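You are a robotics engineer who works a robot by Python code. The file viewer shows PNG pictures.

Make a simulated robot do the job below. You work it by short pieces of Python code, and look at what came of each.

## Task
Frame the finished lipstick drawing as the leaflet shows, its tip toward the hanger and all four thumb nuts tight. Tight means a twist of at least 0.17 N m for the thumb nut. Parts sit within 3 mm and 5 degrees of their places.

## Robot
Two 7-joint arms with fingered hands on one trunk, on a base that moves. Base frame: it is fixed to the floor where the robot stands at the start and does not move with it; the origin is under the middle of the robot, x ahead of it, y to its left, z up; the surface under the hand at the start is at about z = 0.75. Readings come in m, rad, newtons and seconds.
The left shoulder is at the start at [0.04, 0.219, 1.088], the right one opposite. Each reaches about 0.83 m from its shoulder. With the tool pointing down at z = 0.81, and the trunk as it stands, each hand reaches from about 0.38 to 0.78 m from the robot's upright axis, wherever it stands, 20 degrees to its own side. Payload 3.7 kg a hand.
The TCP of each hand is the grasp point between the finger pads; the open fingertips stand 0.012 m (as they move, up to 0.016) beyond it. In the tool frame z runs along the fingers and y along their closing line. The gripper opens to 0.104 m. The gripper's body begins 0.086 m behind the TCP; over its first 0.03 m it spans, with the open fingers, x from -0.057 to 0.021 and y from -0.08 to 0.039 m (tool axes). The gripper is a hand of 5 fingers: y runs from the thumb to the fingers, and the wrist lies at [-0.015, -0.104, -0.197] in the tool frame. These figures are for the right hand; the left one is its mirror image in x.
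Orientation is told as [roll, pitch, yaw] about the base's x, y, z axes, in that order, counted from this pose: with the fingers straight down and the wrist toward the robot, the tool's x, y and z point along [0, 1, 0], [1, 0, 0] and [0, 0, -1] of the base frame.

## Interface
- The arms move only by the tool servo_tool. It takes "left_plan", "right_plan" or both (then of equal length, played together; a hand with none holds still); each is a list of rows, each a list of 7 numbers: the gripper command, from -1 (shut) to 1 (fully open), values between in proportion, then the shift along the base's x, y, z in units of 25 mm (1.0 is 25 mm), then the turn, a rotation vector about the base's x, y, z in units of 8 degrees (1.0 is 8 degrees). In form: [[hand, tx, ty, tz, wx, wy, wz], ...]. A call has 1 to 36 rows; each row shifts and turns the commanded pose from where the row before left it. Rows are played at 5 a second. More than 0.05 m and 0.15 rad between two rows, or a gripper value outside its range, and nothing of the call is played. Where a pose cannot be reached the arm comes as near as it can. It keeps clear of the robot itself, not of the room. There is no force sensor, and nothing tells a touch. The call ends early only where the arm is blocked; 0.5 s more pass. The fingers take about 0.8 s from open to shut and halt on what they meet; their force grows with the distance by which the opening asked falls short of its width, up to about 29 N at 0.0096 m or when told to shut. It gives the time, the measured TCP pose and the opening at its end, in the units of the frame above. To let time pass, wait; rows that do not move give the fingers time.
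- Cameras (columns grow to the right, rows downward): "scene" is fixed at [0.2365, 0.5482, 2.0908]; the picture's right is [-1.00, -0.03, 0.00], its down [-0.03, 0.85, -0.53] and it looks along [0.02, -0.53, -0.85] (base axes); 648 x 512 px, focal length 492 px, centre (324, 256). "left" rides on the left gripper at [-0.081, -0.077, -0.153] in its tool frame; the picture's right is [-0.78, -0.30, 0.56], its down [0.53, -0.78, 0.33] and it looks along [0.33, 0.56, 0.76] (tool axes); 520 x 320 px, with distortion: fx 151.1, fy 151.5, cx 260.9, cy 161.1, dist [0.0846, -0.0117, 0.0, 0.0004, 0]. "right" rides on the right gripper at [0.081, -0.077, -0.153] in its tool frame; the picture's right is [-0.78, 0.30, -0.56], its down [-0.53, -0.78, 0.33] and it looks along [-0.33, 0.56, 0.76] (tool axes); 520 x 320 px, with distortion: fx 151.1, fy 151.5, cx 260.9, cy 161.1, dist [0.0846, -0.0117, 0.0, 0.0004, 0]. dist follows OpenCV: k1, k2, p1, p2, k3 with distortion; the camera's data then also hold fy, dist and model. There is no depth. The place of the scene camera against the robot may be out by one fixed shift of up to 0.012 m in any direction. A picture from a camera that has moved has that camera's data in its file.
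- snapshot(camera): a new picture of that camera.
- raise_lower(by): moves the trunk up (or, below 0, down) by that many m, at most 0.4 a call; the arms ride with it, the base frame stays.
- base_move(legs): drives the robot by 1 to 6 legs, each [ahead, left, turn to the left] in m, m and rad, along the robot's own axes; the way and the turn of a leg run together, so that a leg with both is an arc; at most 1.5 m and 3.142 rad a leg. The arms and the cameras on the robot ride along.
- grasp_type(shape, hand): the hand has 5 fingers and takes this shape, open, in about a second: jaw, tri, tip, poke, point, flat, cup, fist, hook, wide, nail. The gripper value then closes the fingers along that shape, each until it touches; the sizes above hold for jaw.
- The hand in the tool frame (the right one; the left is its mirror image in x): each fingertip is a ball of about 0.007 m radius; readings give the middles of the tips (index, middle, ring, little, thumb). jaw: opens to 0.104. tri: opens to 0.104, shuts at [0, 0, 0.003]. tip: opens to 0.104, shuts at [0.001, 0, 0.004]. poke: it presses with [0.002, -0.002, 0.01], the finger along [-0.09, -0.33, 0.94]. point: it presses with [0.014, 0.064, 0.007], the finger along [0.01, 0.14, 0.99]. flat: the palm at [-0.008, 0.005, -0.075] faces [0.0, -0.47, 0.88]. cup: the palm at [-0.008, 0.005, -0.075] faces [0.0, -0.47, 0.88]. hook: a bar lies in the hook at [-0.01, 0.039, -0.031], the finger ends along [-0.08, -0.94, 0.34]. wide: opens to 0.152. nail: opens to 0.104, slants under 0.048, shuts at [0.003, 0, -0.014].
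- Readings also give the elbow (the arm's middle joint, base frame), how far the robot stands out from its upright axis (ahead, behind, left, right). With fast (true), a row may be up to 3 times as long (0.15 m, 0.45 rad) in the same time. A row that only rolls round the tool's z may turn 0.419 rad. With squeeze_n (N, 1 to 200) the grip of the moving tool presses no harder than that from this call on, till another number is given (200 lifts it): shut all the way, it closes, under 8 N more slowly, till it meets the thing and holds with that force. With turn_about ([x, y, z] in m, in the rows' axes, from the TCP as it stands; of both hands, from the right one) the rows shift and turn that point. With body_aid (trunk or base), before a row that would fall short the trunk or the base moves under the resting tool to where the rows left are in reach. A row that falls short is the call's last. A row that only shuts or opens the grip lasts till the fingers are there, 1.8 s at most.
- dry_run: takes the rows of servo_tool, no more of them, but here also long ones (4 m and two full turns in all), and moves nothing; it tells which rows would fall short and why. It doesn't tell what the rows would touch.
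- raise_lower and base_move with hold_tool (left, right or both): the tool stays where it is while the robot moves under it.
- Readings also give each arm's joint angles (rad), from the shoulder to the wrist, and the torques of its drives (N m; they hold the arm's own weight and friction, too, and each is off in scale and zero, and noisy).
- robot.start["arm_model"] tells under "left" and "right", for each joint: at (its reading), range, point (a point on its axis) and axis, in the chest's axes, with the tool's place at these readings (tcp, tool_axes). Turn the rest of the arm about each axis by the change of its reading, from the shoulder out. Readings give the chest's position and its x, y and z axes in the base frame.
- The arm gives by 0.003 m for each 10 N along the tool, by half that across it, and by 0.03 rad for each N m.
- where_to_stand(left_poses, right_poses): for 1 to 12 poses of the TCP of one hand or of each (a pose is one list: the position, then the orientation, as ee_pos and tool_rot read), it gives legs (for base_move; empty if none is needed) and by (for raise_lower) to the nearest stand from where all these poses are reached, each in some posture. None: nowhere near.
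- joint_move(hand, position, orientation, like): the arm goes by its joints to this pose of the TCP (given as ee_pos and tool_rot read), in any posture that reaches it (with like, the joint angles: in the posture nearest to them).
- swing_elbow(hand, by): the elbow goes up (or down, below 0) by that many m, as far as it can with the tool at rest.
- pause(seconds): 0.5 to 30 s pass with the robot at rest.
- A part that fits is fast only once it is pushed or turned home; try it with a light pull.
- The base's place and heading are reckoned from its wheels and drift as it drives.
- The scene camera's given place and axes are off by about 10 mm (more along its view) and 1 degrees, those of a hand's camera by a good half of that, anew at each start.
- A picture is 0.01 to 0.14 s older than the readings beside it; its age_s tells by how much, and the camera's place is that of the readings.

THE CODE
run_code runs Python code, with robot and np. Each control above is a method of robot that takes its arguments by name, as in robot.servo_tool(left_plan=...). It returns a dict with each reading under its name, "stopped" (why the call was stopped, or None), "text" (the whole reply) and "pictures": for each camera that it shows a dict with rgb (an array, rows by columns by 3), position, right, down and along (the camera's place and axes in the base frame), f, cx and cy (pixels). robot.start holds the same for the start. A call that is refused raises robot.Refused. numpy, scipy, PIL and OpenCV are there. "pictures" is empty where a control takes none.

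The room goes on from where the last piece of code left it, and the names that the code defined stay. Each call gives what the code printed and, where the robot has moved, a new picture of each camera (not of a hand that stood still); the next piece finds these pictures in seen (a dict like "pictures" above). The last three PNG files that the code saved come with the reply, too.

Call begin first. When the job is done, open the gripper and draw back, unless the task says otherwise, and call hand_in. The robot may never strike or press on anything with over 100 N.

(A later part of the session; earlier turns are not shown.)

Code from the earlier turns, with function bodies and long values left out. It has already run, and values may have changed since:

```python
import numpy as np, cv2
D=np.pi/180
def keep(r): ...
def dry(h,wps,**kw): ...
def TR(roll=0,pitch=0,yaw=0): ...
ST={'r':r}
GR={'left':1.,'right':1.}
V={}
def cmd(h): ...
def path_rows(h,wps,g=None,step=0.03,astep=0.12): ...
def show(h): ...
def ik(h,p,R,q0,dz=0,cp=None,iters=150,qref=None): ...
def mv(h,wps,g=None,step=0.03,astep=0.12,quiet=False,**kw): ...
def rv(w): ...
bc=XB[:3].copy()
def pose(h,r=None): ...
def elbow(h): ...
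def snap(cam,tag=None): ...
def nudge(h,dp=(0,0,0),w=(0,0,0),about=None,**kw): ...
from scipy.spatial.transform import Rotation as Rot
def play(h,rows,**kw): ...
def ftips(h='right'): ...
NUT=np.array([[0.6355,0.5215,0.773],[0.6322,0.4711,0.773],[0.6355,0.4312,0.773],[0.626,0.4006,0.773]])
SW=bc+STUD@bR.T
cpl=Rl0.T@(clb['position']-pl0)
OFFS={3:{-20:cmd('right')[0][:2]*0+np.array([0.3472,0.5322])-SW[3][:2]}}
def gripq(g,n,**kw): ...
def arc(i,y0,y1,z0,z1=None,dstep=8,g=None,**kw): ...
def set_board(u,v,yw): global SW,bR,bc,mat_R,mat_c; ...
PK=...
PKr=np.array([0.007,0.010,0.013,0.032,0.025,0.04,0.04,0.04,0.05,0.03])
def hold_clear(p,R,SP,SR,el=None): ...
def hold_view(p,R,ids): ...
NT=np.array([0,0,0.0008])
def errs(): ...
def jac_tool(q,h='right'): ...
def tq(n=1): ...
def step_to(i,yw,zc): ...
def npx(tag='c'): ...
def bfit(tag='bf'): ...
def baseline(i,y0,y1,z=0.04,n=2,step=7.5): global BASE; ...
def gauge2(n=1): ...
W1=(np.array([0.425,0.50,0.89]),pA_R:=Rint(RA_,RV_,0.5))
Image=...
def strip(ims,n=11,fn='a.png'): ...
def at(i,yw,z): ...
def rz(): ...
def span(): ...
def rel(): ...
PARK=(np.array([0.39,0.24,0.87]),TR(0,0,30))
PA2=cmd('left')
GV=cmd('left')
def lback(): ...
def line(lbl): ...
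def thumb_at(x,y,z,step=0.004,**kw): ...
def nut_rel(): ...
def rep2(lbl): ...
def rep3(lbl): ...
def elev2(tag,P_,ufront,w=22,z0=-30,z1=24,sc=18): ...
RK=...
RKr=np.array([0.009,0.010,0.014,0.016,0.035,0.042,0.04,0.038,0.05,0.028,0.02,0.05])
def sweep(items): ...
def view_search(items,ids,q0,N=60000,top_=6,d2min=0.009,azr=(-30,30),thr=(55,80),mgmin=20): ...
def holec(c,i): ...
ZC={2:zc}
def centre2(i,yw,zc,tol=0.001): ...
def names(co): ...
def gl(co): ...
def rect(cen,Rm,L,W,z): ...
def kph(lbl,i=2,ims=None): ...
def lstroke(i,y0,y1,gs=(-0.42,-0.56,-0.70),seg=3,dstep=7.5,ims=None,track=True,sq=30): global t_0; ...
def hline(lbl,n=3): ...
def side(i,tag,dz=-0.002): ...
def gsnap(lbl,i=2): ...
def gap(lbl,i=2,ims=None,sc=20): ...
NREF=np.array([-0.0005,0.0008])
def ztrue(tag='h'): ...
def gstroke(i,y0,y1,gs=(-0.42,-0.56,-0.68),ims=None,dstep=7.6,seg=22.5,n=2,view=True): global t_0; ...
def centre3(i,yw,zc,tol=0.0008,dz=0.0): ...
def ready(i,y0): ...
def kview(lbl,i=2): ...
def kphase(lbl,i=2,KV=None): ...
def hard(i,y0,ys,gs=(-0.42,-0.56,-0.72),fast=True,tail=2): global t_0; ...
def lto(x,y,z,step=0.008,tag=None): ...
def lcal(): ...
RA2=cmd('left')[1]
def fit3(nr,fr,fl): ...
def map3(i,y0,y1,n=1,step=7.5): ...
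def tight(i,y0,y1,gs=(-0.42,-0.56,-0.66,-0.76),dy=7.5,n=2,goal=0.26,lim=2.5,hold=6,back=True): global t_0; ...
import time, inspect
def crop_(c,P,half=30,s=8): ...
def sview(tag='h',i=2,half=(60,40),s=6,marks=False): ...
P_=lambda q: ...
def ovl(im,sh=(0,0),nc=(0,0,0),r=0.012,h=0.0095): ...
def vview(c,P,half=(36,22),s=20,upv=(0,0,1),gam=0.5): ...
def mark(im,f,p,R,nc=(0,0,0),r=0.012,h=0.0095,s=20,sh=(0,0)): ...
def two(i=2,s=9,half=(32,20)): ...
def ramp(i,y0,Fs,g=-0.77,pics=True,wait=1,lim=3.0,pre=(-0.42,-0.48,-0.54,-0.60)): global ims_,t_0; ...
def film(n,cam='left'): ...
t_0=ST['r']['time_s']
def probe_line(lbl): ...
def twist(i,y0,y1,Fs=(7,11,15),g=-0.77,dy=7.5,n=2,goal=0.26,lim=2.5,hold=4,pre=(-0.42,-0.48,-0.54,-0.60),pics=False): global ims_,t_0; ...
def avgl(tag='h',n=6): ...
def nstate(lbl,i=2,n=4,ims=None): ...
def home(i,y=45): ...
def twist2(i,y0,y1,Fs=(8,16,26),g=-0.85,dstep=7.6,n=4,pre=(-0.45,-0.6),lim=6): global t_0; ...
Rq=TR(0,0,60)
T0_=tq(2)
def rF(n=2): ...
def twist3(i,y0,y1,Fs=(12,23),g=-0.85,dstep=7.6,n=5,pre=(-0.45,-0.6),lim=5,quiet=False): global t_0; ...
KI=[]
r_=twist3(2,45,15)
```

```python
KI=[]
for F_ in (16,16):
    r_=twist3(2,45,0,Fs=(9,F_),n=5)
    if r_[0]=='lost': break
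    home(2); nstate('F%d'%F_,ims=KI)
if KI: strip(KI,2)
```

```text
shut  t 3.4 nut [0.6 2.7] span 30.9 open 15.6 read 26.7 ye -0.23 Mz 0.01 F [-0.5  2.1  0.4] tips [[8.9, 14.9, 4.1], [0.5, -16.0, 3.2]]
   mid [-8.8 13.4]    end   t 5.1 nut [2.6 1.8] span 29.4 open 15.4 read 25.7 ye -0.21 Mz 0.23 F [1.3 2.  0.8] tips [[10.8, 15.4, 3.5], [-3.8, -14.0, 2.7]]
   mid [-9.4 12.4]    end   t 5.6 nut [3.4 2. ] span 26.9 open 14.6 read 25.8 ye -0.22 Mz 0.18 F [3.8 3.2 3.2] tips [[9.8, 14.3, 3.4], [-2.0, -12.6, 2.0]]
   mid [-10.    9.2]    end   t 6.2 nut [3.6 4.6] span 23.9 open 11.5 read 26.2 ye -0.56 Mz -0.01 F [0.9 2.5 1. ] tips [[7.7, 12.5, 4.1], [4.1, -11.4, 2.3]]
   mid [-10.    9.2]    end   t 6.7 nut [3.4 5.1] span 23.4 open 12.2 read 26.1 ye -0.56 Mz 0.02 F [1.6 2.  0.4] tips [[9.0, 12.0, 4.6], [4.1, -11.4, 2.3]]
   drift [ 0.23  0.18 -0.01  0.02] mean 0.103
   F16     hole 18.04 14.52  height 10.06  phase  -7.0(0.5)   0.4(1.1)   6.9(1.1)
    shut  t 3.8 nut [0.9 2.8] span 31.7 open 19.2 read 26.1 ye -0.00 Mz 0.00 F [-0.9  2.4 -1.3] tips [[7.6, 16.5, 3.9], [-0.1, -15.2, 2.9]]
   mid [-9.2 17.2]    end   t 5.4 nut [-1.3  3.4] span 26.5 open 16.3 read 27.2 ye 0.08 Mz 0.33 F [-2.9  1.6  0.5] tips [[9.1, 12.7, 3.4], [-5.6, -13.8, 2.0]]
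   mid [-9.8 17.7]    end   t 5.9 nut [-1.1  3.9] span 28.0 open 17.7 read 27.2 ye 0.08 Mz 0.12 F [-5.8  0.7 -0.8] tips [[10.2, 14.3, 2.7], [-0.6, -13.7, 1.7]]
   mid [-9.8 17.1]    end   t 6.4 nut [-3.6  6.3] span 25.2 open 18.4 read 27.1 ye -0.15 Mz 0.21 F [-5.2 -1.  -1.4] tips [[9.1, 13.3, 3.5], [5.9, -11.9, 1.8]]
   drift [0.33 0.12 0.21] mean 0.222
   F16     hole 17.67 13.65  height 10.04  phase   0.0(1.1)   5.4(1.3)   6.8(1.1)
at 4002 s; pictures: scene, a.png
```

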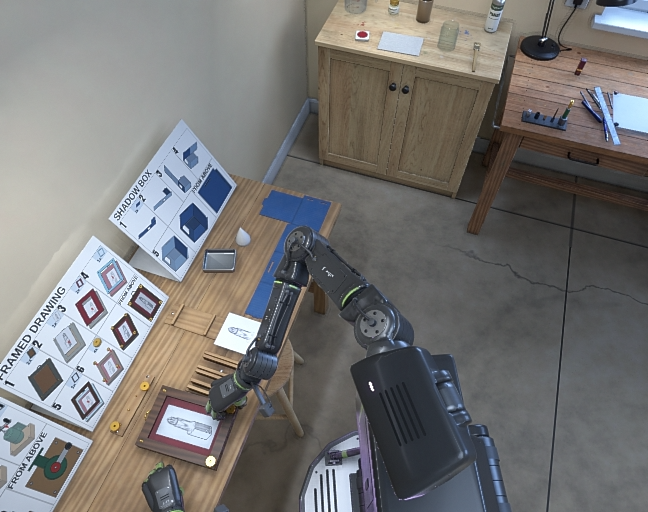

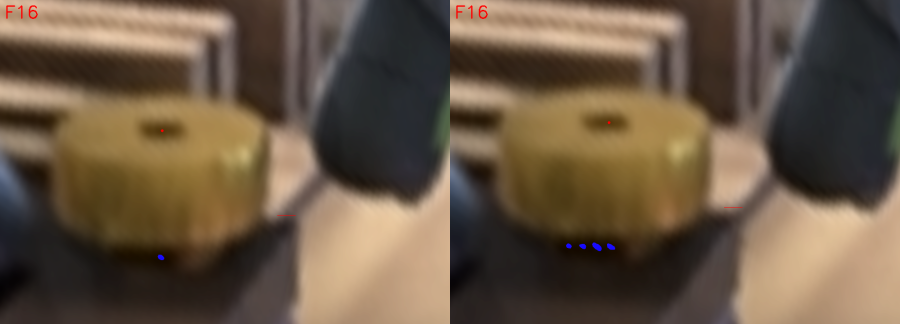

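```python
MM=[]
for k in range(3):
    r_=twist3(2,45,0,Fs=(9,17),n=1); MM+=r_[1]
    if r_[0]=='lost': break
print(np.round(MM,2)); 
if r_[0]!='lost': home(2); nstate('end')
```

```text
shut  t 4.0 nut [2.4 2. ] span 31.8 open 16.9 read 26.8 ye -0.24 Mz -0.02 F [0.4 1.1 0.1] tips [[8.2, 16.2, 3.4], [-0.2, -15.6, 2.4]]
   mid [-8.7 15.2]    end   t 5.7 nut [0.4 2.9] span 27.7 open 15.3 read 26.1 ye 0.08 Mz 0.35 F [-4.2  0.   1.2] tips [[10.6, 14.4, 3.0], [-3.8, -13.3, 2.6]]
   end [0.35] mean 0.349
    shut  t 3.4 nut [0.9 2.7] span 30.4 open 15.9 read 25.3 ye -0.23 Mz 0.03 F [-0.3 -0.  -2.2] tips [[9.7, 14.8, 4.3], [0.7, -15.6, 3.0]]
   mid [-10.3   7.2]    end   t 5.0 nut [7.  1.2] span 28.9 open 14.2 read 25.6 ye -0.16 Mz 0.12 F [3.1 2.5 1.7] tips [[8.0, 16.0, 4.3], [-3.5, -12.9, 2.2]]
   drift [0.12] mean 0.122
    shut  t 3.2 nut [0.9 2.5] span 31.0 open 17.0 read 26.0 ye 0.05 Mz -0.02 F [-0.3 -0.  -2.5] tips [[8.7, 15.3, 4.3], [-0.6, -15.7, 3.4]]
   mid [-8.5  5.3]    end   t 5.0 nut [20.7 -0.1] span 20.5 open 12.3 read 26.7 ye -0.27 Mz 0.00 F [ 2.6  1.  -2.1] tips [[8.8, 13.7, 3.8], [2.3, -6.8, -0.2]]
   lost [0.] mean 0.002
[0.35 0.12 0.  ]
at 4034 s; pictures: scene, right
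```

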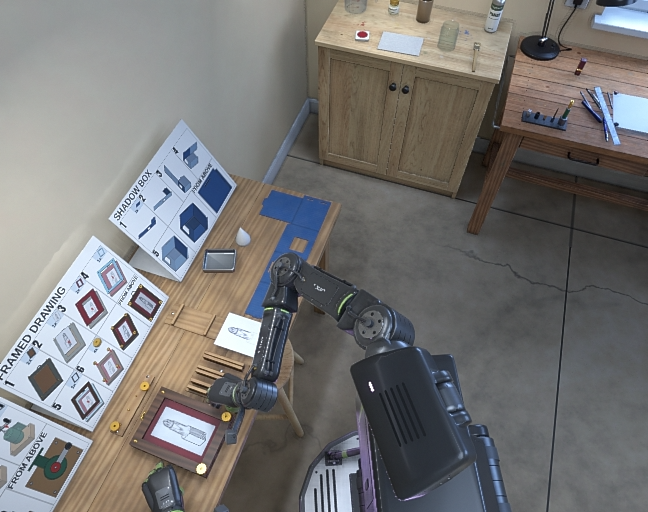

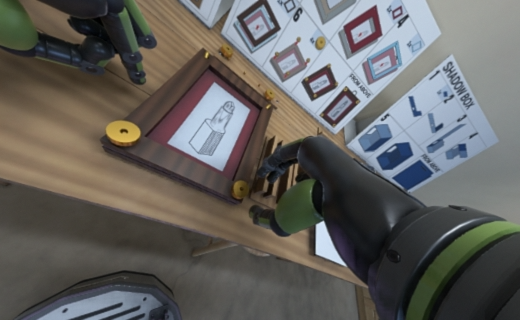

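```python
nudge('right',(0,0,0.03),step=0.01); snap('scene','s'); im=np.asarray(V['s']['rgb'])[340:512,70:290]; Image.fromarray(im).resize((220*6,172*6),Image.BICUBIC).save('/tmp/a.png')
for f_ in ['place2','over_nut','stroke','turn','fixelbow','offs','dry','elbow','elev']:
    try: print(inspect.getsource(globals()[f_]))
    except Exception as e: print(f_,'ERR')
print(PA2,RA2,PARK,W1,GV,NUT,NREF,NT); show('left')
```

```text
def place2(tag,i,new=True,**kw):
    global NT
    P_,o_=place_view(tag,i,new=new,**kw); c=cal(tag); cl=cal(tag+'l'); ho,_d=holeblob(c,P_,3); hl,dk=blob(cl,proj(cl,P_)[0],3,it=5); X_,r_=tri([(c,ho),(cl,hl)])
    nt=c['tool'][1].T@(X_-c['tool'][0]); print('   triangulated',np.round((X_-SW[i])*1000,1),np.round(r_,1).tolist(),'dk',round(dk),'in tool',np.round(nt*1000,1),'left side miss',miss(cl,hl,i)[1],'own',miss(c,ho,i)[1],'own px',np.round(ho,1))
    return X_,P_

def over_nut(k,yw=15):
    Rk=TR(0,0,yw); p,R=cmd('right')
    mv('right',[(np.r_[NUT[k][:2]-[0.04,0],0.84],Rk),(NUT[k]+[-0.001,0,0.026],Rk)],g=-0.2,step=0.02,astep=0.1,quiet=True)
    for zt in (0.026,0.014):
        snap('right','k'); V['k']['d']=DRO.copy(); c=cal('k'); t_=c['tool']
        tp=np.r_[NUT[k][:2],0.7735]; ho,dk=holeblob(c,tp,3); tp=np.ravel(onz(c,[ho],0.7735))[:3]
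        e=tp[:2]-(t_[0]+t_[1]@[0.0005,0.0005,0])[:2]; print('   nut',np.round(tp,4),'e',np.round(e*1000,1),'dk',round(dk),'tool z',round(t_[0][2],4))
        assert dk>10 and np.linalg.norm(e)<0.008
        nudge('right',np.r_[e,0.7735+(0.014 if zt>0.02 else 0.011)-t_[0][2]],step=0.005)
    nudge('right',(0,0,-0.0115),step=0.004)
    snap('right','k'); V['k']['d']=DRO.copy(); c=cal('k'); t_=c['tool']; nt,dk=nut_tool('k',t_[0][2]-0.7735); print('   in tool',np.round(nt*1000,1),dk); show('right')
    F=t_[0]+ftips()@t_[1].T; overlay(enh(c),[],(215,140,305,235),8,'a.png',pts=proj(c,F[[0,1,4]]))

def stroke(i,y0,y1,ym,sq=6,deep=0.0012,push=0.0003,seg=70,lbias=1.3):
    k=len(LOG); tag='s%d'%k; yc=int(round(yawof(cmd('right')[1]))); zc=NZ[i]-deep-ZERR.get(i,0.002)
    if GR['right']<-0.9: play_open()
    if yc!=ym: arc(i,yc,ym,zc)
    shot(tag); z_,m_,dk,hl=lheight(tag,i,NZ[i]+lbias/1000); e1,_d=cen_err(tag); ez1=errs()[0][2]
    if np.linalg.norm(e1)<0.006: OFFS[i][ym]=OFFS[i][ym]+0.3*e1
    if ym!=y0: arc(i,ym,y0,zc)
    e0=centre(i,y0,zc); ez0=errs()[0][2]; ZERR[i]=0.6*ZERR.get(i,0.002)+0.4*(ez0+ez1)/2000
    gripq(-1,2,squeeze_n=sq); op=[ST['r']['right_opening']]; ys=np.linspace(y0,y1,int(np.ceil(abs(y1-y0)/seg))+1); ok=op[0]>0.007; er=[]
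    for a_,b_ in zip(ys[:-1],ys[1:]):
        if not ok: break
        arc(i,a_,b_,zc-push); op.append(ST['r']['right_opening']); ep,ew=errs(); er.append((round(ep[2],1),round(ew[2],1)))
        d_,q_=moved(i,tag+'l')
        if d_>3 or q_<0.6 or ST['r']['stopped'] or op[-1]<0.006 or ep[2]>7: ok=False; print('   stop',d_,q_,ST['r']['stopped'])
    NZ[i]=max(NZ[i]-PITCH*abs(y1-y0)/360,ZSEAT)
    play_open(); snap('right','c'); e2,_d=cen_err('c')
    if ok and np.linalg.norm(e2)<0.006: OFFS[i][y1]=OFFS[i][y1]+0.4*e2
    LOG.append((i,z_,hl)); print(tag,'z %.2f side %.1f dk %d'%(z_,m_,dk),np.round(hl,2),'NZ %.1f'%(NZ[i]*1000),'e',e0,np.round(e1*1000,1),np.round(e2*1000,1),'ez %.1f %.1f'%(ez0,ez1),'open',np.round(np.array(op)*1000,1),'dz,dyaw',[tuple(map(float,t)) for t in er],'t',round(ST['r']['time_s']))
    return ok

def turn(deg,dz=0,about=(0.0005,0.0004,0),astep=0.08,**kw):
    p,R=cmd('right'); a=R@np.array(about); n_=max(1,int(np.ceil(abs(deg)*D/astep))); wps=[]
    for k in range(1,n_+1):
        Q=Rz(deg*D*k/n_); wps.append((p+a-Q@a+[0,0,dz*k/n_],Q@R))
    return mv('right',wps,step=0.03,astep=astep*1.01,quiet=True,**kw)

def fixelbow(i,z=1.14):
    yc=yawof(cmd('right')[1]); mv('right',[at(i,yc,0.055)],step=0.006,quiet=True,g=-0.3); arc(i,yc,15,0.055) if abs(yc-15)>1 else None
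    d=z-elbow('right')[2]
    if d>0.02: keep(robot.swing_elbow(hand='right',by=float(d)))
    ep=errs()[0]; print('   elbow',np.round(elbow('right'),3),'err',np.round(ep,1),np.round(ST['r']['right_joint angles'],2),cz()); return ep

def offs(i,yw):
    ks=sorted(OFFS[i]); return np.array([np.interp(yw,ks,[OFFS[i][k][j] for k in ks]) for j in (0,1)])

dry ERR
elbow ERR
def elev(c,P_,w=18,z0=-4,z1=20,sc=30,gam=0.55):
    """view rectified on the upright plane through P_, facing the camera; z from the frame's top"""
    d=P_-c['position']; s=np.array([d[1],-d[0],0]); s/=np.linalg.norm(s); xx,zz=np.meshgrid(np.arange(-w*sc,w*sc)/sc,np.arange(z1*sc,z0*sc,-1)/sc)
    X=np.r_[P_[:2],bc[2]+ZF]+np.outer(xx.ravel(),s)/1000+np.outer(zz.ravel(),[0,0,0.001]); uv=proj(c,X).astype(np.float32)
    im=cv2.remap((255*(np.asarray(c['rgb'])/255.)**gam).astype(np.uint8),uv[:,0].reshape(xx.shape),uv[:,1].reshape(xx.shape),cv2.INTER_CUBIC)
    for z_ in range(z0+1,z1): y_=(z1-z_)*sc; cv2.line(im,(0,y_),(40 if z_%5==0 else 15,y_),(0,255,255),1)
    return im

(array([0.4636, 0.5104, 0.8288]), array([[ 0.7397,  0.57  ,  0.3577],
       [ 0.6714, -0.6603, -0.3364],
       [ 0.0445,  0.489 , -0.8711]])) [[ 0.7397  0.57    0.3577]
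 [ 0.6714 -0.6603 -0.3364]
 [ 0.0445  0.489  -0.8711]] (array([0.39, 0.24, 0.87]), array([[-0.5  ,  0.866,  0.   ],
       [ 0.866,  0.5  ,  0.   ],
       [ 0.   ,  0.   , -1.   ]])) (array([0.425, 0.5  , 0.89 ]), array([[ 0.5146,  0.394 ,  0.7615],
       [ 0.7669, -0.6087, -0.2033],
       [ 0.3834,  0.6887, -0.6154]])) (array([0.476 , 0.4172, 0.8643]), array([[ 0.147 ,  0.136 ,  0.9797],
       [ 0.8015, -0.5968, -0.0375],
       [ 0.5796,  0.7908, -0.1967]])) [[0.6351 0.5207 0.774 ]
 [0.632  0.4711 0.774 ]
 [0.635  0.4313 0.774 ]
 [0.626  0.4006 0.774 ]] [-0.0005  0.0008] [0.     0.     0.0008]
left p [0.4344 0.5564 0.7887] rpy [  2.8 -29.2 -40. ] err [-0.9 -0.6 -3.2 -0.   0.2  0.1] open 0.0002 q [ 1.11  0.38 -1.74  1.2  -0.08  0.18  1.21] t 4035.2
at 4035 s; pictures: scene, right, a.png
```

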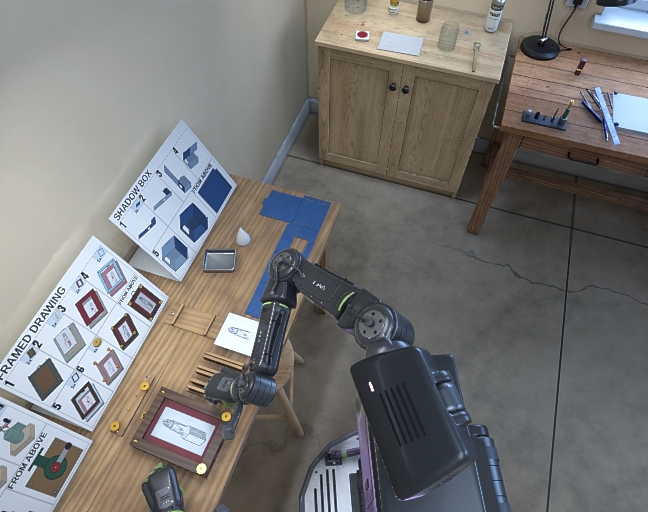

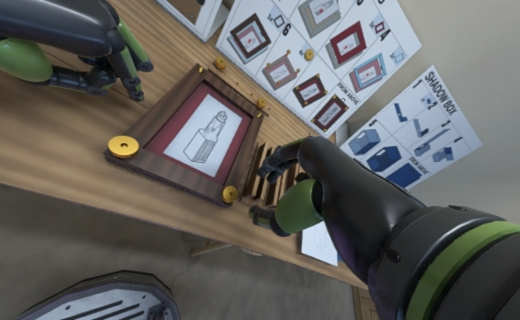

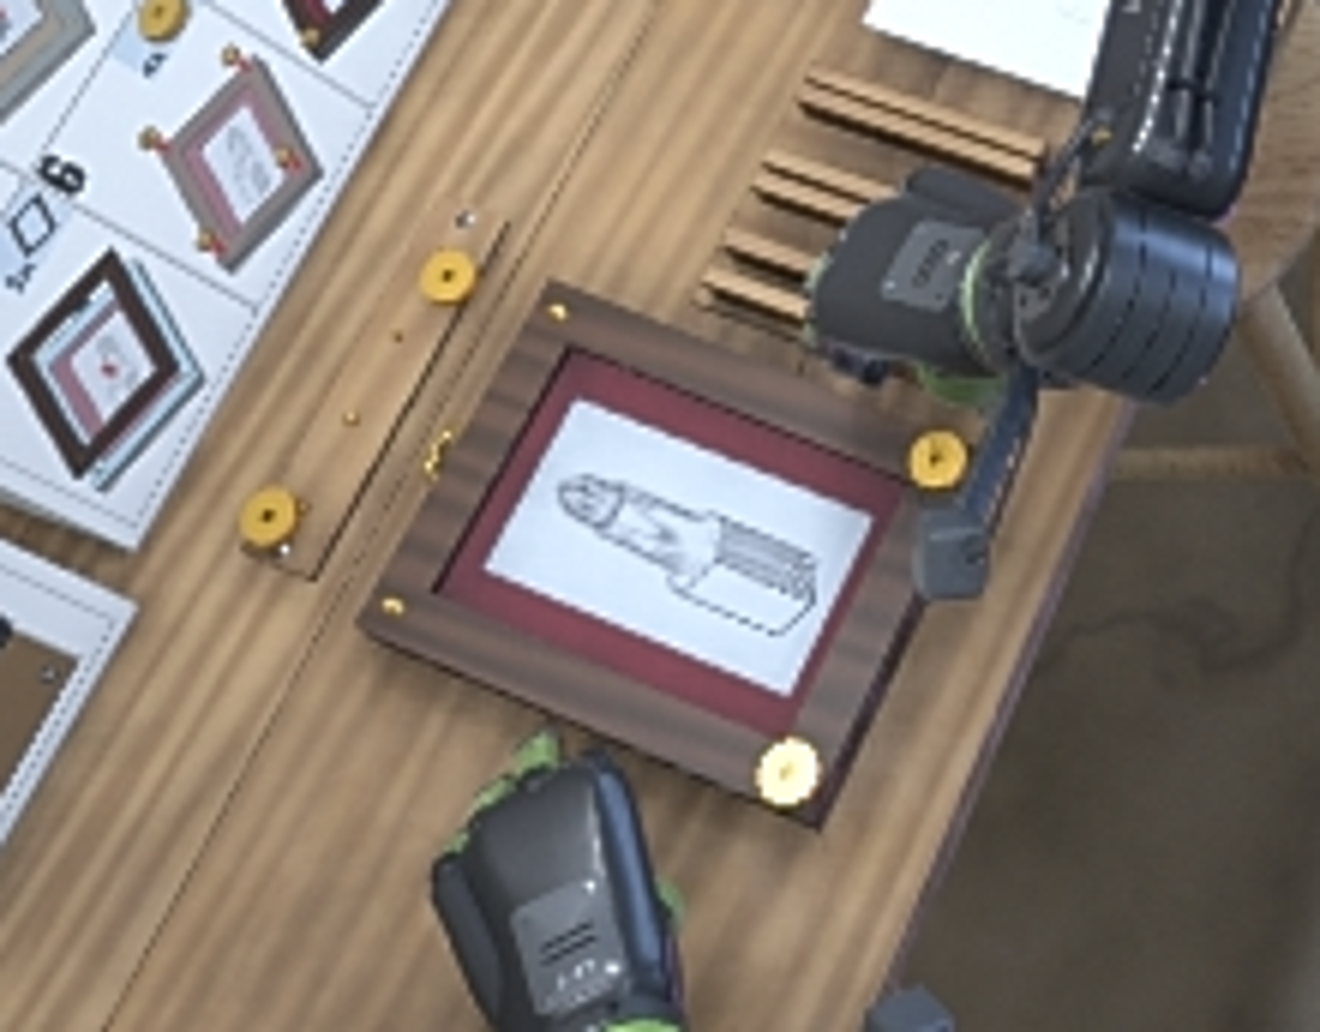

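```python
fit3((937,459),(557,312),(391,605)); print(SW,elbow('left'),elbow('right'))
```

```text
board [466.8 458.4] yaw 2.63 n [43] med 0.22
   studs moved [[-0.2, -0.7], [-0.8, -0.7], [-0.8, 0.1], [-0.2, 0.1]]
   board [466.8 458.4] yaw 2.63 n [43] med 0.22
   studs moved [[0.0, 0.0], [-0.0, 0.0], [-0.0, 0.0], [0.0, 0.0]]
[[0.5593 0.5302 0.7661]
 [0.5655 0.3954 0.7661]
 [0.3743 0.3866 0.7661]
 [0.3681 0.5215 0.7661]] [0.0498 0.776  1.0463] [0.3271 0.0596 1.0623]
at 4035 s; pictures: none, as the robot has not moved
```

```python
print(PK,PKr,RK,RKr,cpl)
def cam_search(i,items,q0,N=40000,azr=(60,170),elr=(10,35),dr=(0.10,0.2),top_=6,d1min=0.025,seed=0):
    SP,SR=sweep(items); rs=np.random.RandomState(seed); cand=[]; P=SW[i]+[0,0,0.03]; R0l=cmd('left')[1]
    for k in range(N):
        az=rs.uniform(*azr)*D; el=rs.uniform(*elr)*D; d=rs.uniform(*dr); cp=P+d*np.array([np.cos(az)*np.cos(el),np.sin(az)*np.cos(el),np.sin(el)])
        w=rs.normal(size=3)*0.7; Rk=rv(w)@R0l; p=cp-Rk@cpl
        if p[2]<0.80: continue
        X=p+PK@Rk.T
        if (X[:,2]-PKr).min()<0.795: continue
        d1,d2=hold_clear(p,Rk,SP,SR)
        if d1<d1min or d2<0.02: continue
        mg,res_=hold_view(p,Rk,[i])
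        if mg<25: continue
        cand.append((res_.min()-0.15*np.linalg.norm(w),p,Rk,d1,d2,mg,az/D,el/D,d,res_.min(),np.linalg.norm(w)/D))
    cand.sort(key=lambda t:-t[0]); out=[]; print('cands',len(cand))
    for t in cand[:150]:
        q,ep,er,el=ik('left',t[1],t[2],q0)
        if ep<0.001 and er<0.01 and el[1]<0.85:
            d1,d2=hold_clear(t[1],t[2],SP,SR,el)
            if d1<d1min or d2<0.015: continue
            out.append((t[1],t[2],q,el)); print(len(out)-1,np.round(t[1],3),'clear %.3f %.3f mg %.0f az %.0f el %.0f d %.3f res %.2f rot %.0f'%((d1,d2)+t[5:]),'cam',np.round(t[1]+t[2]@cpl,3),np.round(q,2),np.round(el,2))
            if len(out)>=top_: break
    return out
qL=np.array(ST['r']['left_joint angles']); t1=time.time()
CNL=cam_search(3,[(3,-15,60)],qL,N=15000,azr=(0,170)); print(time.time()-t1)
CFR=cam_search(1,[(1,-15,60)],qL,N=15000,azr=(45,120)); CFL=cam_search(0,[(0,-10,60)],qL,N=15000,azr=(30,120))
```

```text
[[-0.002 -0.002  0.003]
 [-0.004  0.008 -0.022]
 [-0.006  0.02  -0.05 ]
 [ 0.028  0.    -0.07 ]
 [ 0.    -0.03  -0.065]
 [ 0.02   0.01  -0.1  ]
 [ 0.02  -0.04  -0.12 ]
 [ 0.015 -0.07  -0.16 ]
 [ 0.015 -0.104 -0.197]
 [-0.081 -0.077 -0.16 ]] [0.007 0.01  0.013 0.032 0.025 0.04  0.04  0.04  0.05  0.03 ] [[ 0.     0.025  0.003]
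 [ 0.    -0.025  0.003]
 [ 0.     0.04  -0.03 ]
 [ 0.    -0.035 -0.035]
 [-0.02   0.015 -0.055]
 [-0.017  0.005 -0.085]
 [-0.015 -0.03  -0.1  ]
 [-0.015 -0.06  -0.14 ]
 [-0.015 -0.104 -0.197]
 [ 0.081 -0.077 -0.153]
 [ 0.04  -0.09  -0.17 ]
 [-0.015 -0.14  -0.26 ]] [0.009 0.01  0.014 0.016 0.035 0.042 0.04  0.038 0.05  0.028 0.02  0.05 ] [-0.0823 -0.0767 -0.1459]
cands 5
0 [0.358 0.615 0.805] clear 0.031 0.048 mg 67 az 168 el 26 d 0.191 res 0.86 rot 56 cam [0.2   0.558 0.879] [ 0.04  0.28 -0.51  1.62 -0.18 -0.02  0.94] [-0.15  0.65  0.88]
2.5542378425598145
cands 87
cands 49
at 4035 s; pictures: none, as the robot has not moved
```

```python
_s=inspect.getsource(cam_search).replace('size=3)*0.7','size=3)*sw').replace('seed=0)','seed=0,sw=0.5)').replace('cand[:150]','cand[:400]').replace("if p[2]<0.80: continue","if p[2]<0.80 or np.linalg.norm(p+Rk@[0.015,-0.104,-0.197]-[-0.04,0.576,1.1])>0.62: continue")
import linecache
def redef(src,name):
    fn='redef_'+name; linecache.cache[fn]=(len(src),None,src.splitlines(True),fn); exec(compile(src,fn,'exec'),globals())
redef(_s,'cam_search'); t1=time.time()
CFR=cam_search(1,[(1,-15,60)],qL,N=40000,azr=(100,150),dr=(0.12,0.27),top_=5); print(time.time()-t1)
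CFL=cam_search(0,[(0,-10,60)],qL,N=40000,azr=(100,160),dr=(0.12,0.3),top_=5,d1min=0.02); print(time.time()-t1)
CNL=cam_search(3,[(3,-15,60)],qL,N=40000,azr=(90,175),dr=(0.12,0.27),top_=5); print(time.time()-t1)
```

```text
cands 299
0 [0.565 0.58  0.813] clear 0.048 0.031 mg 45 az 148 el 19 d 0.196 res 1.35 rot 42 cam [0.408 0.494 0.86 ] [ 0.61 -0.24 -0.39  0.77 -0.6   0.02  0.6 ] [0.07 0.58 0.95]
1 [0.55  0.582 0.875] clear 0.033 0.027 mg 62 az 146 el 13 d 0.233 res 1.32 rot 44 cam [0.378 0.524 0.847] [ 0.62 -0.01 -0.71  0.97  0.09  0.21 -0.16] [0.04 0.64 0.94]
2 [0.572 0.583 0.88 ] clear 0.029 0.043 mg 29 az 144 el 26 d 0.227 res 1.30 rot 35 cam [0.401 0.517 0.894] [ 0.79  0.02 -0.92  0.96 -0.75 -0.09  1.06] [0.07 0.67 0.97]
3 [0.599 0.578 0.904] clear 0.030 0.046 mg 30 az 135 el 31 d 0.240 res 1.22 rot 29 cam [0.419 0.541 0.918] [ 1.04  0.02 -1.2   0.76 -0.31  0.07  0.85] [0.11 0.68 1.03]
4 [0.571 0.57  0.82 ] clear 0.053 0.023 mg 41 az 146 el 22 d 0.205 res 1.28 rot 53 cam [0.408 0.501 0.873] [ 0.78 -0.11 -1.03  0.55  1.04  0.41 -0.01] [0.09 0.62 0.97]
10.543221235275269
cands 88
0 [0.532 0.691 0.965] clear 0.035 0.035 mg 34 az 144 el 29 d 0.297 res 1.37 rot 42 cam [0.349 0.684 0.94 ] [ 0.94  0.26 -0.98  0.71  0.05  0.77  0.82] [0.06 0.74 1.01]
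1 [0.5   0.721 0.956] clear 0.027 0.060 mg 29 az 153 el 28 d 0.285 res 1.27 rot 51 cam [0.335 0.643 0.931] [ 0.91  0.5  -1.14  1.47 -0.35 -0.37  0.59] [0.   0.8  1.02]
2 [0.531 0.7   0.943] clear 0.041 0.025 mg 45 az 143 el 25 d 0.291 res 1.22 rot 40 cam [0.349 0.688 0.921] [ 0.93  0.26 -0.98  0.69  0.01  0.74  0.76] [0.06 0.74 1.01]
3 [0.575 0.69  0.916] clear 0.030 0.023 mg 43 az 143 el 33 d 0.248 res 1.15 rot 30 cam [0.394 0.656 0.933] [ 1.03  0.18 -1.1   0.66 -0.14  0.41  0.9 ] [0.09 0.73 1.03]
4 [0.539 0.733 0.948] clear 0.044 0.052 mg 34 az 142 el 29 d 0.288 res 1.17 rot 41 cam [0.361 0.685 0.937] [ 1.04  0.44 -1.2   1.12 -0.42  0.05  0.88] [0.04 0.79 1.04]
18.111636877059937
cands 242
0 [0.488 0.58  0.918] clear 0.035 0.031 mg 38 az 97 el 25 d 0.187 res 1.82 rot 63 cam [0.347 0.69  0.874] [ 1.05  0.19 -1.17  0.64 -0.45  1.15  0.41] [0.09 0.73 1.04]
1 [0.402 0.649 0.93 ] clear 0.040 0.026 mg 52 az 120 el 18 d 0.252 res 1.55 rot 53 cam [0.246 0.729 0.872] [ 0.88  0.27 -1.04  0.5  -0.05  1.52  0.93] [0.05 0.74 1.  ]
2 [0.341 0.69  0.826] clear 0.026 0.055 mg 50 az 164 el 13 d 0.179 res 1.55 rot 55 cam [0.201 0.57  0.837] [-0.09  0.11 -0.26  1.72 -1.07 -0.02  1.01] [-0.16  0.59  0.87]
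3 [0.374 0.674 0.875] clear 0.027 0.023 mg 52 az 149 el 19 d 0.212 res 1.45 rot 46 cam [0.196 0.626 0.864] [ 0.22  0.46 -0.56  1.49 -0.03  0.41  0.57] [-0.13  0.72  0.91]
4 [0.437 0.598 0.941] clear 0.036 0.039 mg 59 az 117 el 34 d 0.233 res 1.42 rot 40 cam [0.28  0.693 0.927] [ 0.98  0.35 -1.13  0.85 -0.3   1.12  1.03] [0.05 0.77 1.02]
25.829267024993896
at 4035 s; pictures: none, as the robot has not moved
```

```python
PFL=CFL[2][:2]; print(hold_clear(PFL[0],PFL[1],*sweep([(3,0,60)]),CFL[2][3]), hold_view(PFL[0],PFL[1],[3]))
pl_,Rl_=cmd('left'); wl_=[(pl_+[0,0.01,0.06],Rl_),(np.array([0.47,0.60,0.94]),Rl_),PFL]; dry('left',wl_)
from scipy.spatial.transform import Slerp
def path_clear(p0,R0_,wps,items):
    SP,SR=sweep(items); worst=(9,9)
    for p1,R1_ in wps:
        for t in np.linspace(0,1,12):
            Rk=rv(Rot.from_matrix(R1_@R0_.T).as_rotvec()*t)@R0_; d=hold_clear(p0+(p1-p0)*t,Rk,SP,SR); worst=(min(worst[0],d[0]),min(worst[1],d[1]))
        p0,R0_=p1,R1_
    return np.round(worst,3)
print(path_clear(pl_,Rl_,wl_,[(2,0,0)]))
```

```text
(np.float64(0.045515662368877), np.float64(0.025486109138331305)) (-99, array([0.]))
[0.067 0.016]
at 4035 s; pictures: scene
```

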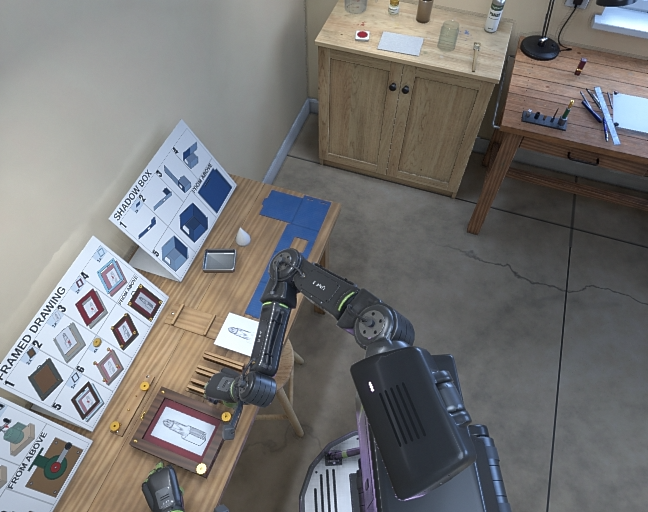

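```python
r=dry('left',wl_); print(r); assert 'every row' in r
mv('left',wl_,step=0.02,astep=0.1,quiet=True); show('left'); print(elbow('left'))
ZC[3]=0.0265; OFFS[3]={float(y_):np.array([0.001,-0.003]) for y_ in np.arange(45,-0.1,-7.5)}
wr_=[at(3,15,0.075),at(3,45,0.06)]; r=dry('right',wr_+[at(3,45,0.027),at(3,0,0.027)]); print(r[:100]); assert 'every row' in r
mv('right',wr_,step=0.02,astep=0.1,quiet=True); show('right'); print(elbow('right'))
```

```text
every row is in reach
left fingertips at the last pose, as now bent (base frame): [[0.75, 0.453, 0.939], [0.722, 0.493, 0.956], [0.727, 0.51, 0.958], [0.731, 0.523, 0.96], [0.716, 0.478, 0.953]]
left p [0.5306 0.6991 0.9399] rpy [ 16.3 -65.8 -37.2] err [-0.7 -0.8 -3.1  0.1  0.1  0. ] open 0.0002 q [ 0.94  0.29 -1.05  0.72  0.11  0.72  0.71] t 4039.0
[0.053  0.7513 1.0131]
every row is in reach
right fingertips at the last pose, as now bent (base frame): [[0.56, 0.348, 0.
right p [0.37   0.5197 0.8267] rpy [ 0.1 -0.9 44.8] err [ 0.9  1.2  0.6 -0.1  0.1 -0.2] open 0.0362 q [ 1.12  0.6  -1.57  1.9   0.52 -1.14  1.19] t 4042.1
[0.3511 0.1455 1.0666]
at 4042 s; pictures: scene, right, left
```

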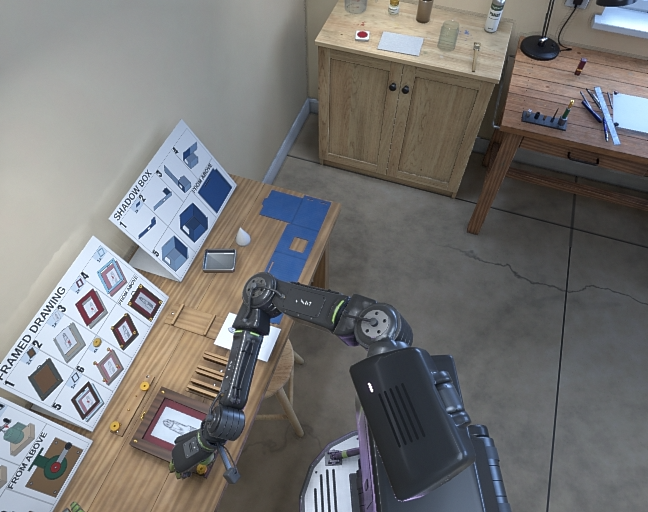

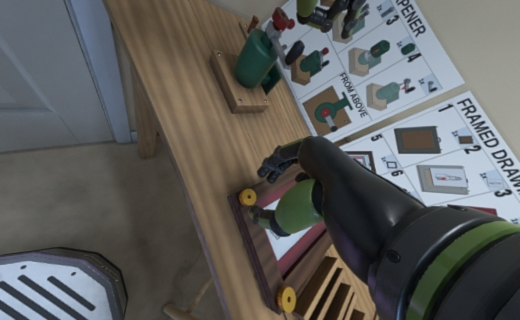

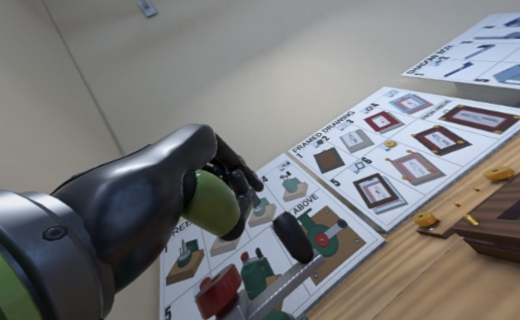

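```python
n0=ready(3,45); print(n0,'read',rz()*1000,'ztrue',ztrue()*1000,ztrue()*1000,errs()[0])
step_to(3,45,0.033); step_to(3,45,0.04); baseline(3,45,0,n=2); arc(3,0,52.5,0.04); step_to(3,45,0.04); step_to(3,45,0.032); map3(3,45,0,2); print('ztrue',ztrue()*1000, gauge2(3))
```

```text
[0.5445 0.9759] read 27.4714275712451 ztrue 25.200775489747972 25.355495941807526 [-1.7473  3.7368  0.9714]
baseline sd [0.354 0.323 0.213 0.312 0.063 0.07  0.049]
e [[-0.0, 1.0, 1.0, 0.6, 1.1, -0.9, 0.0], [1.3, 0.3, 0.1, 0.5, -0.3, 0.6, -0.5]] read [26.1, 25.7, 25.8, 25.9, 26.2, 26.4, 25.8]
e [[0.1, 0.1, 0.0, -0.8, -0.1, -0.2, 1.0], [-0.2, -0.4, -0.5, 0.2, -0.2, 0.7, -0.3]] read [27.0, 26.8, 25.4, 28.2, 25.9, 28.6, 25.7]
{45.0: [0.4, -4.1], 37.5: [0.6, -4.4], 30.0: [0.6, -4.6], 22.5: [0.6, -4.8], 15.0: [-0.1, -4.4], 7.5: [0.1, -4.8], 0.0: [-0.3, -4.6]}
ztrue 22.977544603739354 [-0.0935 -0.073   1.1795 -0.0015  0.0032  0.0135]
at 4084 s; pictures: scene, right
```

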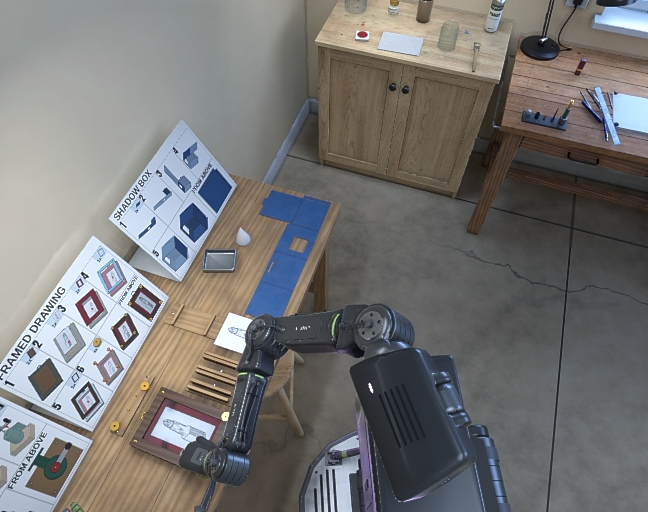

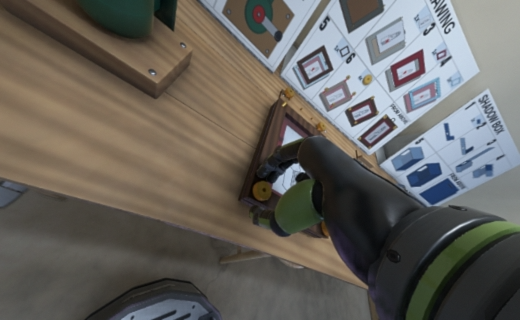

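```python
def touch(i,yw,zs=(0.031,0.029,0.027,0.025,0.023,0.021),lim=6):
    step_to(i,yw,0.034); out=[]
    for z_ in zs:
        step_to(i,yw,z_); w=gauge2(2); out.append((z_*1000,w[2])); print('   cmd %.1f read %.1f F %s tipz %s'%(z_*1000,rz()*1000,np.round(w[:3],1),np.round(ftips()[[0,1,4],2]*1000,1)))
        if w[2]>lim: break
    step_to(i,yw,0.033); return out
touch(3,0)
```

```text
cmd 31.0 read 30.7 F [ 0.2 -0.1  0.5] tipz [3.8 4.3 3.2]
   cmd 29.0 read 29.4 F [ 0.2 -0.1  0.4] tipz [3.8 4.3 3.2]
   cmd 27.0 read 26.8 F [0.2 0.  0.2] tipz [3.8 4.3 3.2]
   cmd 25.0 read 26.5 F [ 0.2 -0.6  2.8] tipz [3.8 4.3 3.2]
   cmd 23.0 read 24.7 F [ 0.3 -1.8  6. ] tipz [3.8 4.3 3.2]
   cmd 21.0 read 25.7 F [-0.1 -2.  10.6] tipz [3.8 4.3 3.2]
at 4091 s; pictures: scene, right
```

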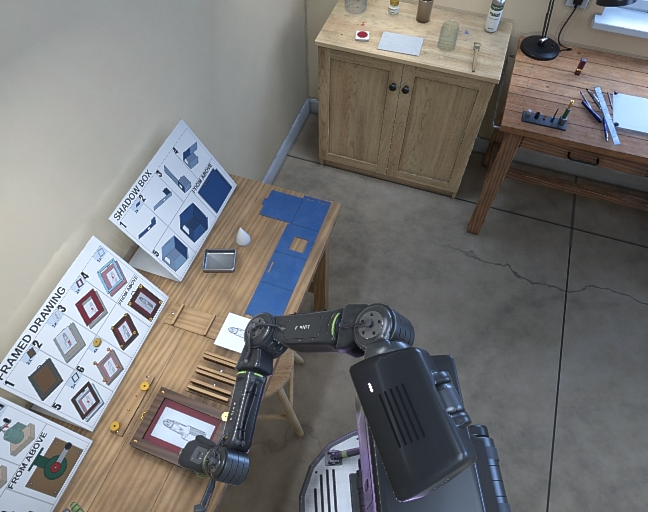

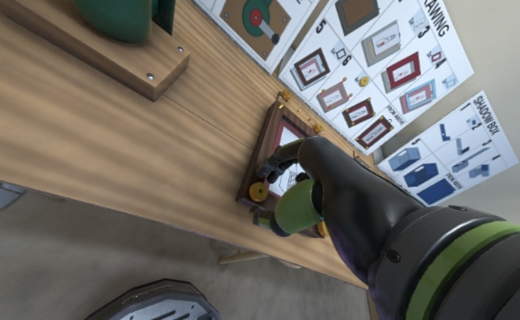

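```python
ZC[3]=0.0275
def rundown(i,y0,y1,F=12,seg=22.5,g=-0.85,pre=(-0.45,-0.6),verbose=False,dz=0.0):
    global t_0
    n0=ready(i,y0); t_0=ST['r']['time_s']; z0=rz(); s=''
    for g_ in pre: gripq(g_,1,squeeze_n=3)
    gripq(g,1,squeeze_n=F); n1=npx()[0]; T_=ftips()*1000; why='end'; y=y0; s+='shut %s sp %.0f |'%(np.round(n1,1),T_[0,1]-T_[4,1])
    if np.hypot(*(n1-n0))>3.5 or rz()>z0+0.0035: why='badgrip'
    while why=='end' and y>y1+0.1:
        y2=max(y-seg,y1); arc(i,y,y2,ZC[i],dstep=7.6); y=y2; T_=ftips()*1000; w=gauge2(); n1=npx()[0]; s+=' y%.0f Mz %.2f th %.1f nut %.1f,%.1f sp %.0f Fz %.0f|'%(y,w[5],T_[4,0],*n1,T_[0,1]-T_[4,1],w[2])
        if np.hypot(*(n1-n0))>5 or rz()>z0+0.004 or ST['r']['stopped'] or T_[4,0]>3.5: why='drift'
        elif w[5]>0.09 and T_[4,0]<-2.0 or w[5]>0.17 or T_[4,0]<-3.2: why='resist'
    if np.hypot(*(n1-n0))>9 or T_[0,1]-T_[4,1]<20: why='lost'; nudge('right',(0,0,0.025),step=0.01)
    rel(); print(why,s); return why
for k in range(8):
    w_=rundown(3,45,0)
    if w_!='end': break
```

```text
resist shut [0.9 1.5] sp 31 | y22 Mz 0.07 th -1.9 nut 0.5,1.4 sp 30 Fz -3| y0 Mz 0.22 th -1.9 nut 1.5,1.2 sp 30 Fz -0|
at 4102 s; pictures: scene, right
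```

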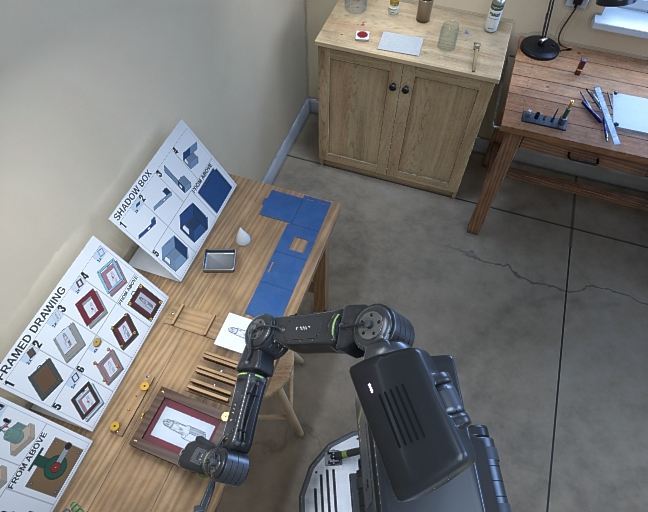

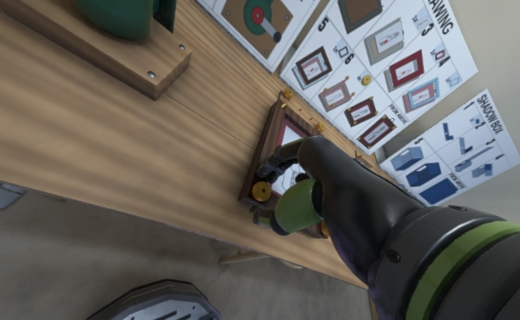

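```python
def tighten(i,y0,y1,N=4,goal=0.23,F=17):
    MM=[]
    for k in range(N):
        r_=twist3(i,y0,y1,Fs=(9,F),n=2); MM.append(r_[1])
        if r_[0] in ('lost','drift'): break
        if r_[1] and np.mean(r_[1])>goal: break
    return MM
print(tighten(3,45,7.5))
```

```text
shut  t 4.3 nut [-0.3  2.9] span 28.3 open 17.7 read 27.8 ye -0.12 Mz -0.02 F [-1.2 -0.9 -0.6] tips [[9.2, 13.4, 3.3], [0.4, -14.9, 2.4]]
   mid [-8.7 15.8]    end   t 5.7 nut [0.4 2.2] span 27.7 open 15.8 read 27.8 ye -0.26 Mz 0.18 F [-3.2  1.7  0.8] tips [[9.2, 13.4, 3.3], [-3.5, -14.3, 2.5]]
   mid [-8.7 15.8]    end   t 6.2 nut [1.1 2.5] span 27.6 open 15.5 read 28.5 ye -0.26 Mz 0.20 F [-2.6  0.7  0.7] tips [[9.9, 14.0, 4.4], [-1.4, -13.6, 1.7]]
   end [0.18 0.2 ] mean 0.188
    shut  t 3.6 nut [0.6 2.2] span 29.9 open 15.8 read 27.9 ye 0.11 Mz -0.09 F [ 0.2  1.9 -0.4] tips [[8.8, 14.2, 3.7], [0.2, -15.7, 3.1]]
   mid [-8.8 15.5]    end   t 5.1 nut [0.2 2.2] span 27.9 open 13.4 read 27.1 ye -0.21 Mz 0.17 F [-3.8  0.2  0.4] tips [[9.2, 12.8, 4.3], [-2.4, -15.1, 3.1]]
   mid [-10.2  14.3]    end   t 5.6 nut [0.7 2.3] span 29.2 open 14.6 read 27.0 ye -0.21 Mz 0.14 F [-3.1  0.1  0.2] tips [[8.9, 13.6, 4.3], [-1.3, -15.6, 3.1]]
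   end [0.17 0.14] mean 0.152
    shut  t 4.5 nut [1.4 1.9] span 31.6 open 16.3 read 27.2 ye -0.24 Mz -0.04 F [0.1 2.8 1.1] tips [[9.1, 15.4, 3.6], [-1.4, -16.2, 2.4]]
   mid [-9.4 16.2]    end   t 6.0 nut [0.3 2.1] span 28.3 open 14.9 read 27.8 ye -0.04 Mz 0.23 F [-3.4  0.7 -1.1] tips [[9.1, 13.2, 2.9], [-4.2, -15.1, 2.5]]
   mid [-9.1 14.9]    end   t 6.6 nut [0.5 2. ] span 28.6 open 15.1 read 27.0 ye 0.07 Mz 0.08 F [-2.5  1.  -0. ] tips [[9.2, 14.0, 3.7], [-2.6, -14.6, 3.1]]
   end [0.23 0.08] mean 0.151
    shut  t 3.2 nut [1.4 1.7] span 30.4 open 17.8 read 27.7 ye -0.18 Mz 0.09 F [-0.2  1.  -0.2] tips [[8.4, 14.5, 3.1], [-0.6, -15.9, 1.6]]
   mid [-8.3 13.9]    end   t 4.6 nut [0.9 1.4] span 28.6 open 16.7 read 28.0 ye -0.21 Mz 0.22 F [-0.5  1.7  1.4] tips [[9.2, 13.7, 3.4], [-2.8, -14.9, 2.8]]
   mid [-8.3 13.9]    end   t 5.1 nut [0.9 1.6] span 28.6 open 16.8 read 28.0 ye -0.03 Mz 0.15 F [-1.4 -0.   0.3] tips [[9.2, 13.7, 3.4], [-2.8, -14.9, 2.8]]
   end [0.22 0.15] mean 0.186
[[np.float64(0.18114995830825015), np.float64(0.19554679789316684)], [np.float64(0.1677847502190436), np.float64(0.13608286869484854)], [np.float64(0.22517769592995773), np.float64(0.07773997405600025)], [np.float64(0.22346145780009324), np.float64(0.14823660123093568)]]
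at 4149 s; pictures: scene, right
```

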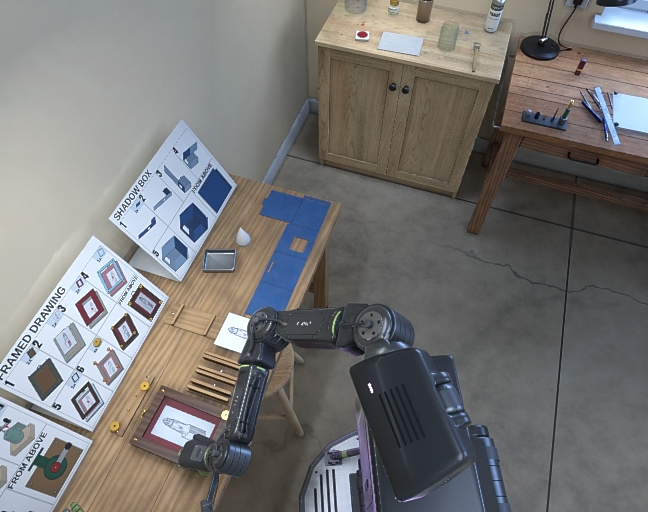

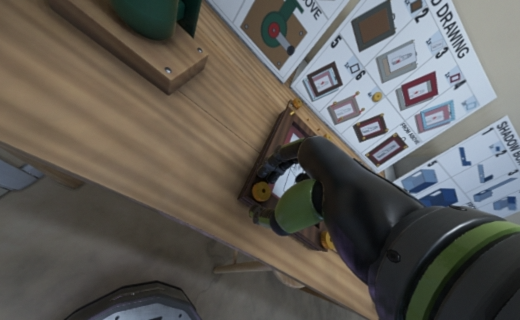

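```python
MM=[]
for k in range(3):
    r_=twist3(3,45,0,Fs=(10,19),n=1); MM+=r_[1]
    if r_[0] in ('lost','drift') or (r_[1] and r_[1][0]>0.26): break
print(np.round(MM,2))
```

```text
shut  t 3.9 nut [1.  3.5] span 30.4 open 18.0 read 28.3 ye -0.12 Mz 0.05 F [-0.4  1.4  0.7] tips [[9.1, 15.8, 3.8], [-1.1, -14.6, 3.6]]
   mid [-8.5 17.1]    end   t 5.6 nut [-1.   2.7] span 26.0 open 15.8 read 27.5 ye -0.16 Mz 0.30 F [-3.2 -0.2 -1.4] tips [[8.8, 12.2, 3.4], [-5.6, -13.8, 1.5]]
   end [0.3] mean 0.304
[0.3]
at 4160 s; pictures: scene, right
```

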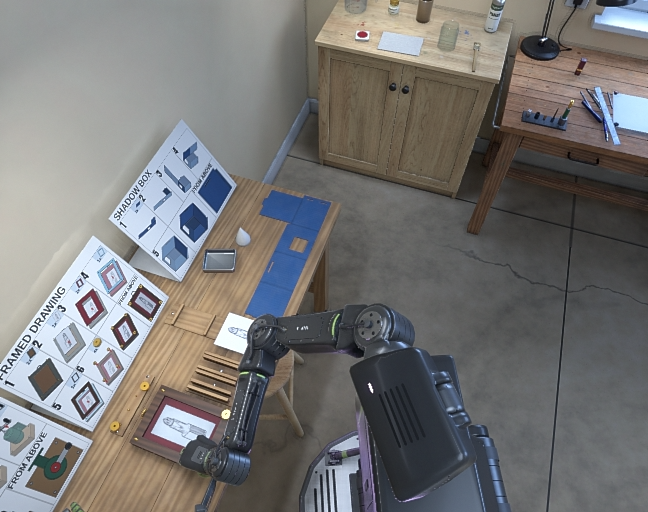

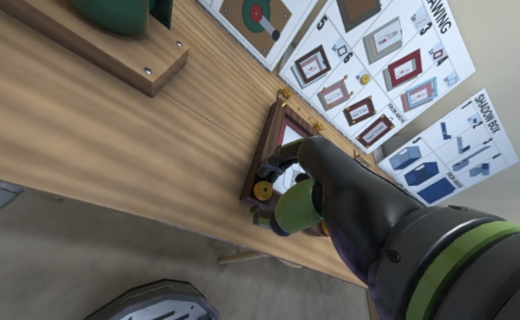

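```python
nudge('right',(0,0,0.05),step=0.01); mv('right',[(np.array([0.45,0.36,0.87]),TR(0,0,15))],step=0.02,astep=0.1,quiet=True); bfit(); print(SW)
R15=TR(0,0,15); base_=[(np.r_[NUT[0][:2]-[0.04,0],0.84],R15),(NUT[0]+[0,0,0.026],R15),(NUT[0]+[0,0,-0.004],R15),(NUT[0]+[0,0,0.05],R15),(SW[0]+[0,0,0.06],R15)]
print(dry('right',base_)[:200])
for yw in (60,75,90,-15):
    print(yw,dry('right',base_+[(SW[0]+[0,0,0.06],TR(0,0,yw)),(SW[0]+[0,0,0.027],TR(0,0,yw))])[:150].replace('\n',' '))
```

```text
board [469.5 453.8] yaw 3.05 n [40] med 0.25
   studs moved [[2.2, -4.0], [3.2, -3.9], [3.2, -5.3], [2.2, -5.4]]
[[0.5615 0.5263 0.7661]
 [0.5686 0.3915 0.7661]
 [0.3775 0.3813 0.7661]
 [0.3703 0.5161 0.7661]]
every row is in reach
right fingertips at the last pose, as now bent (base frame): [[0.741, 0.291, 0.821], [0.739, 0.275, 0.821], [0.706, 0.262, 0.881], [0.703, 0.25, 0.887], [0.69, 0.289, 0.822]]
60 every row is in reach right fingertips at the last pose, as now bent (base frame): [[0.73, 0.308, 0.788], [0.74, 0.295, 0.788], [0.725, 0.262, 0.848],
75 every row is in reach right fingertips at the last pose, as now bent (base frame): [[0.724, 0.311, 0.788], [0.737, 0.301, 0.788], [0.731, 0.265, 0.848
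90 every row is in reach right fingertips at the last pose, as now bent (base frame): [[0.717, 0.312, 0.788], [0.732, 0.306, 0.788], [0.736, 0.27, 0.848]
-15 every row is in reach right fingertips at the last pose, as now bent (base frame): [[0.74, 0.277, 0.788], [0.731, 0.265, 0.788], [0.695, 0.27, 0.848],
at 4164 s; pictures: scene, right
```

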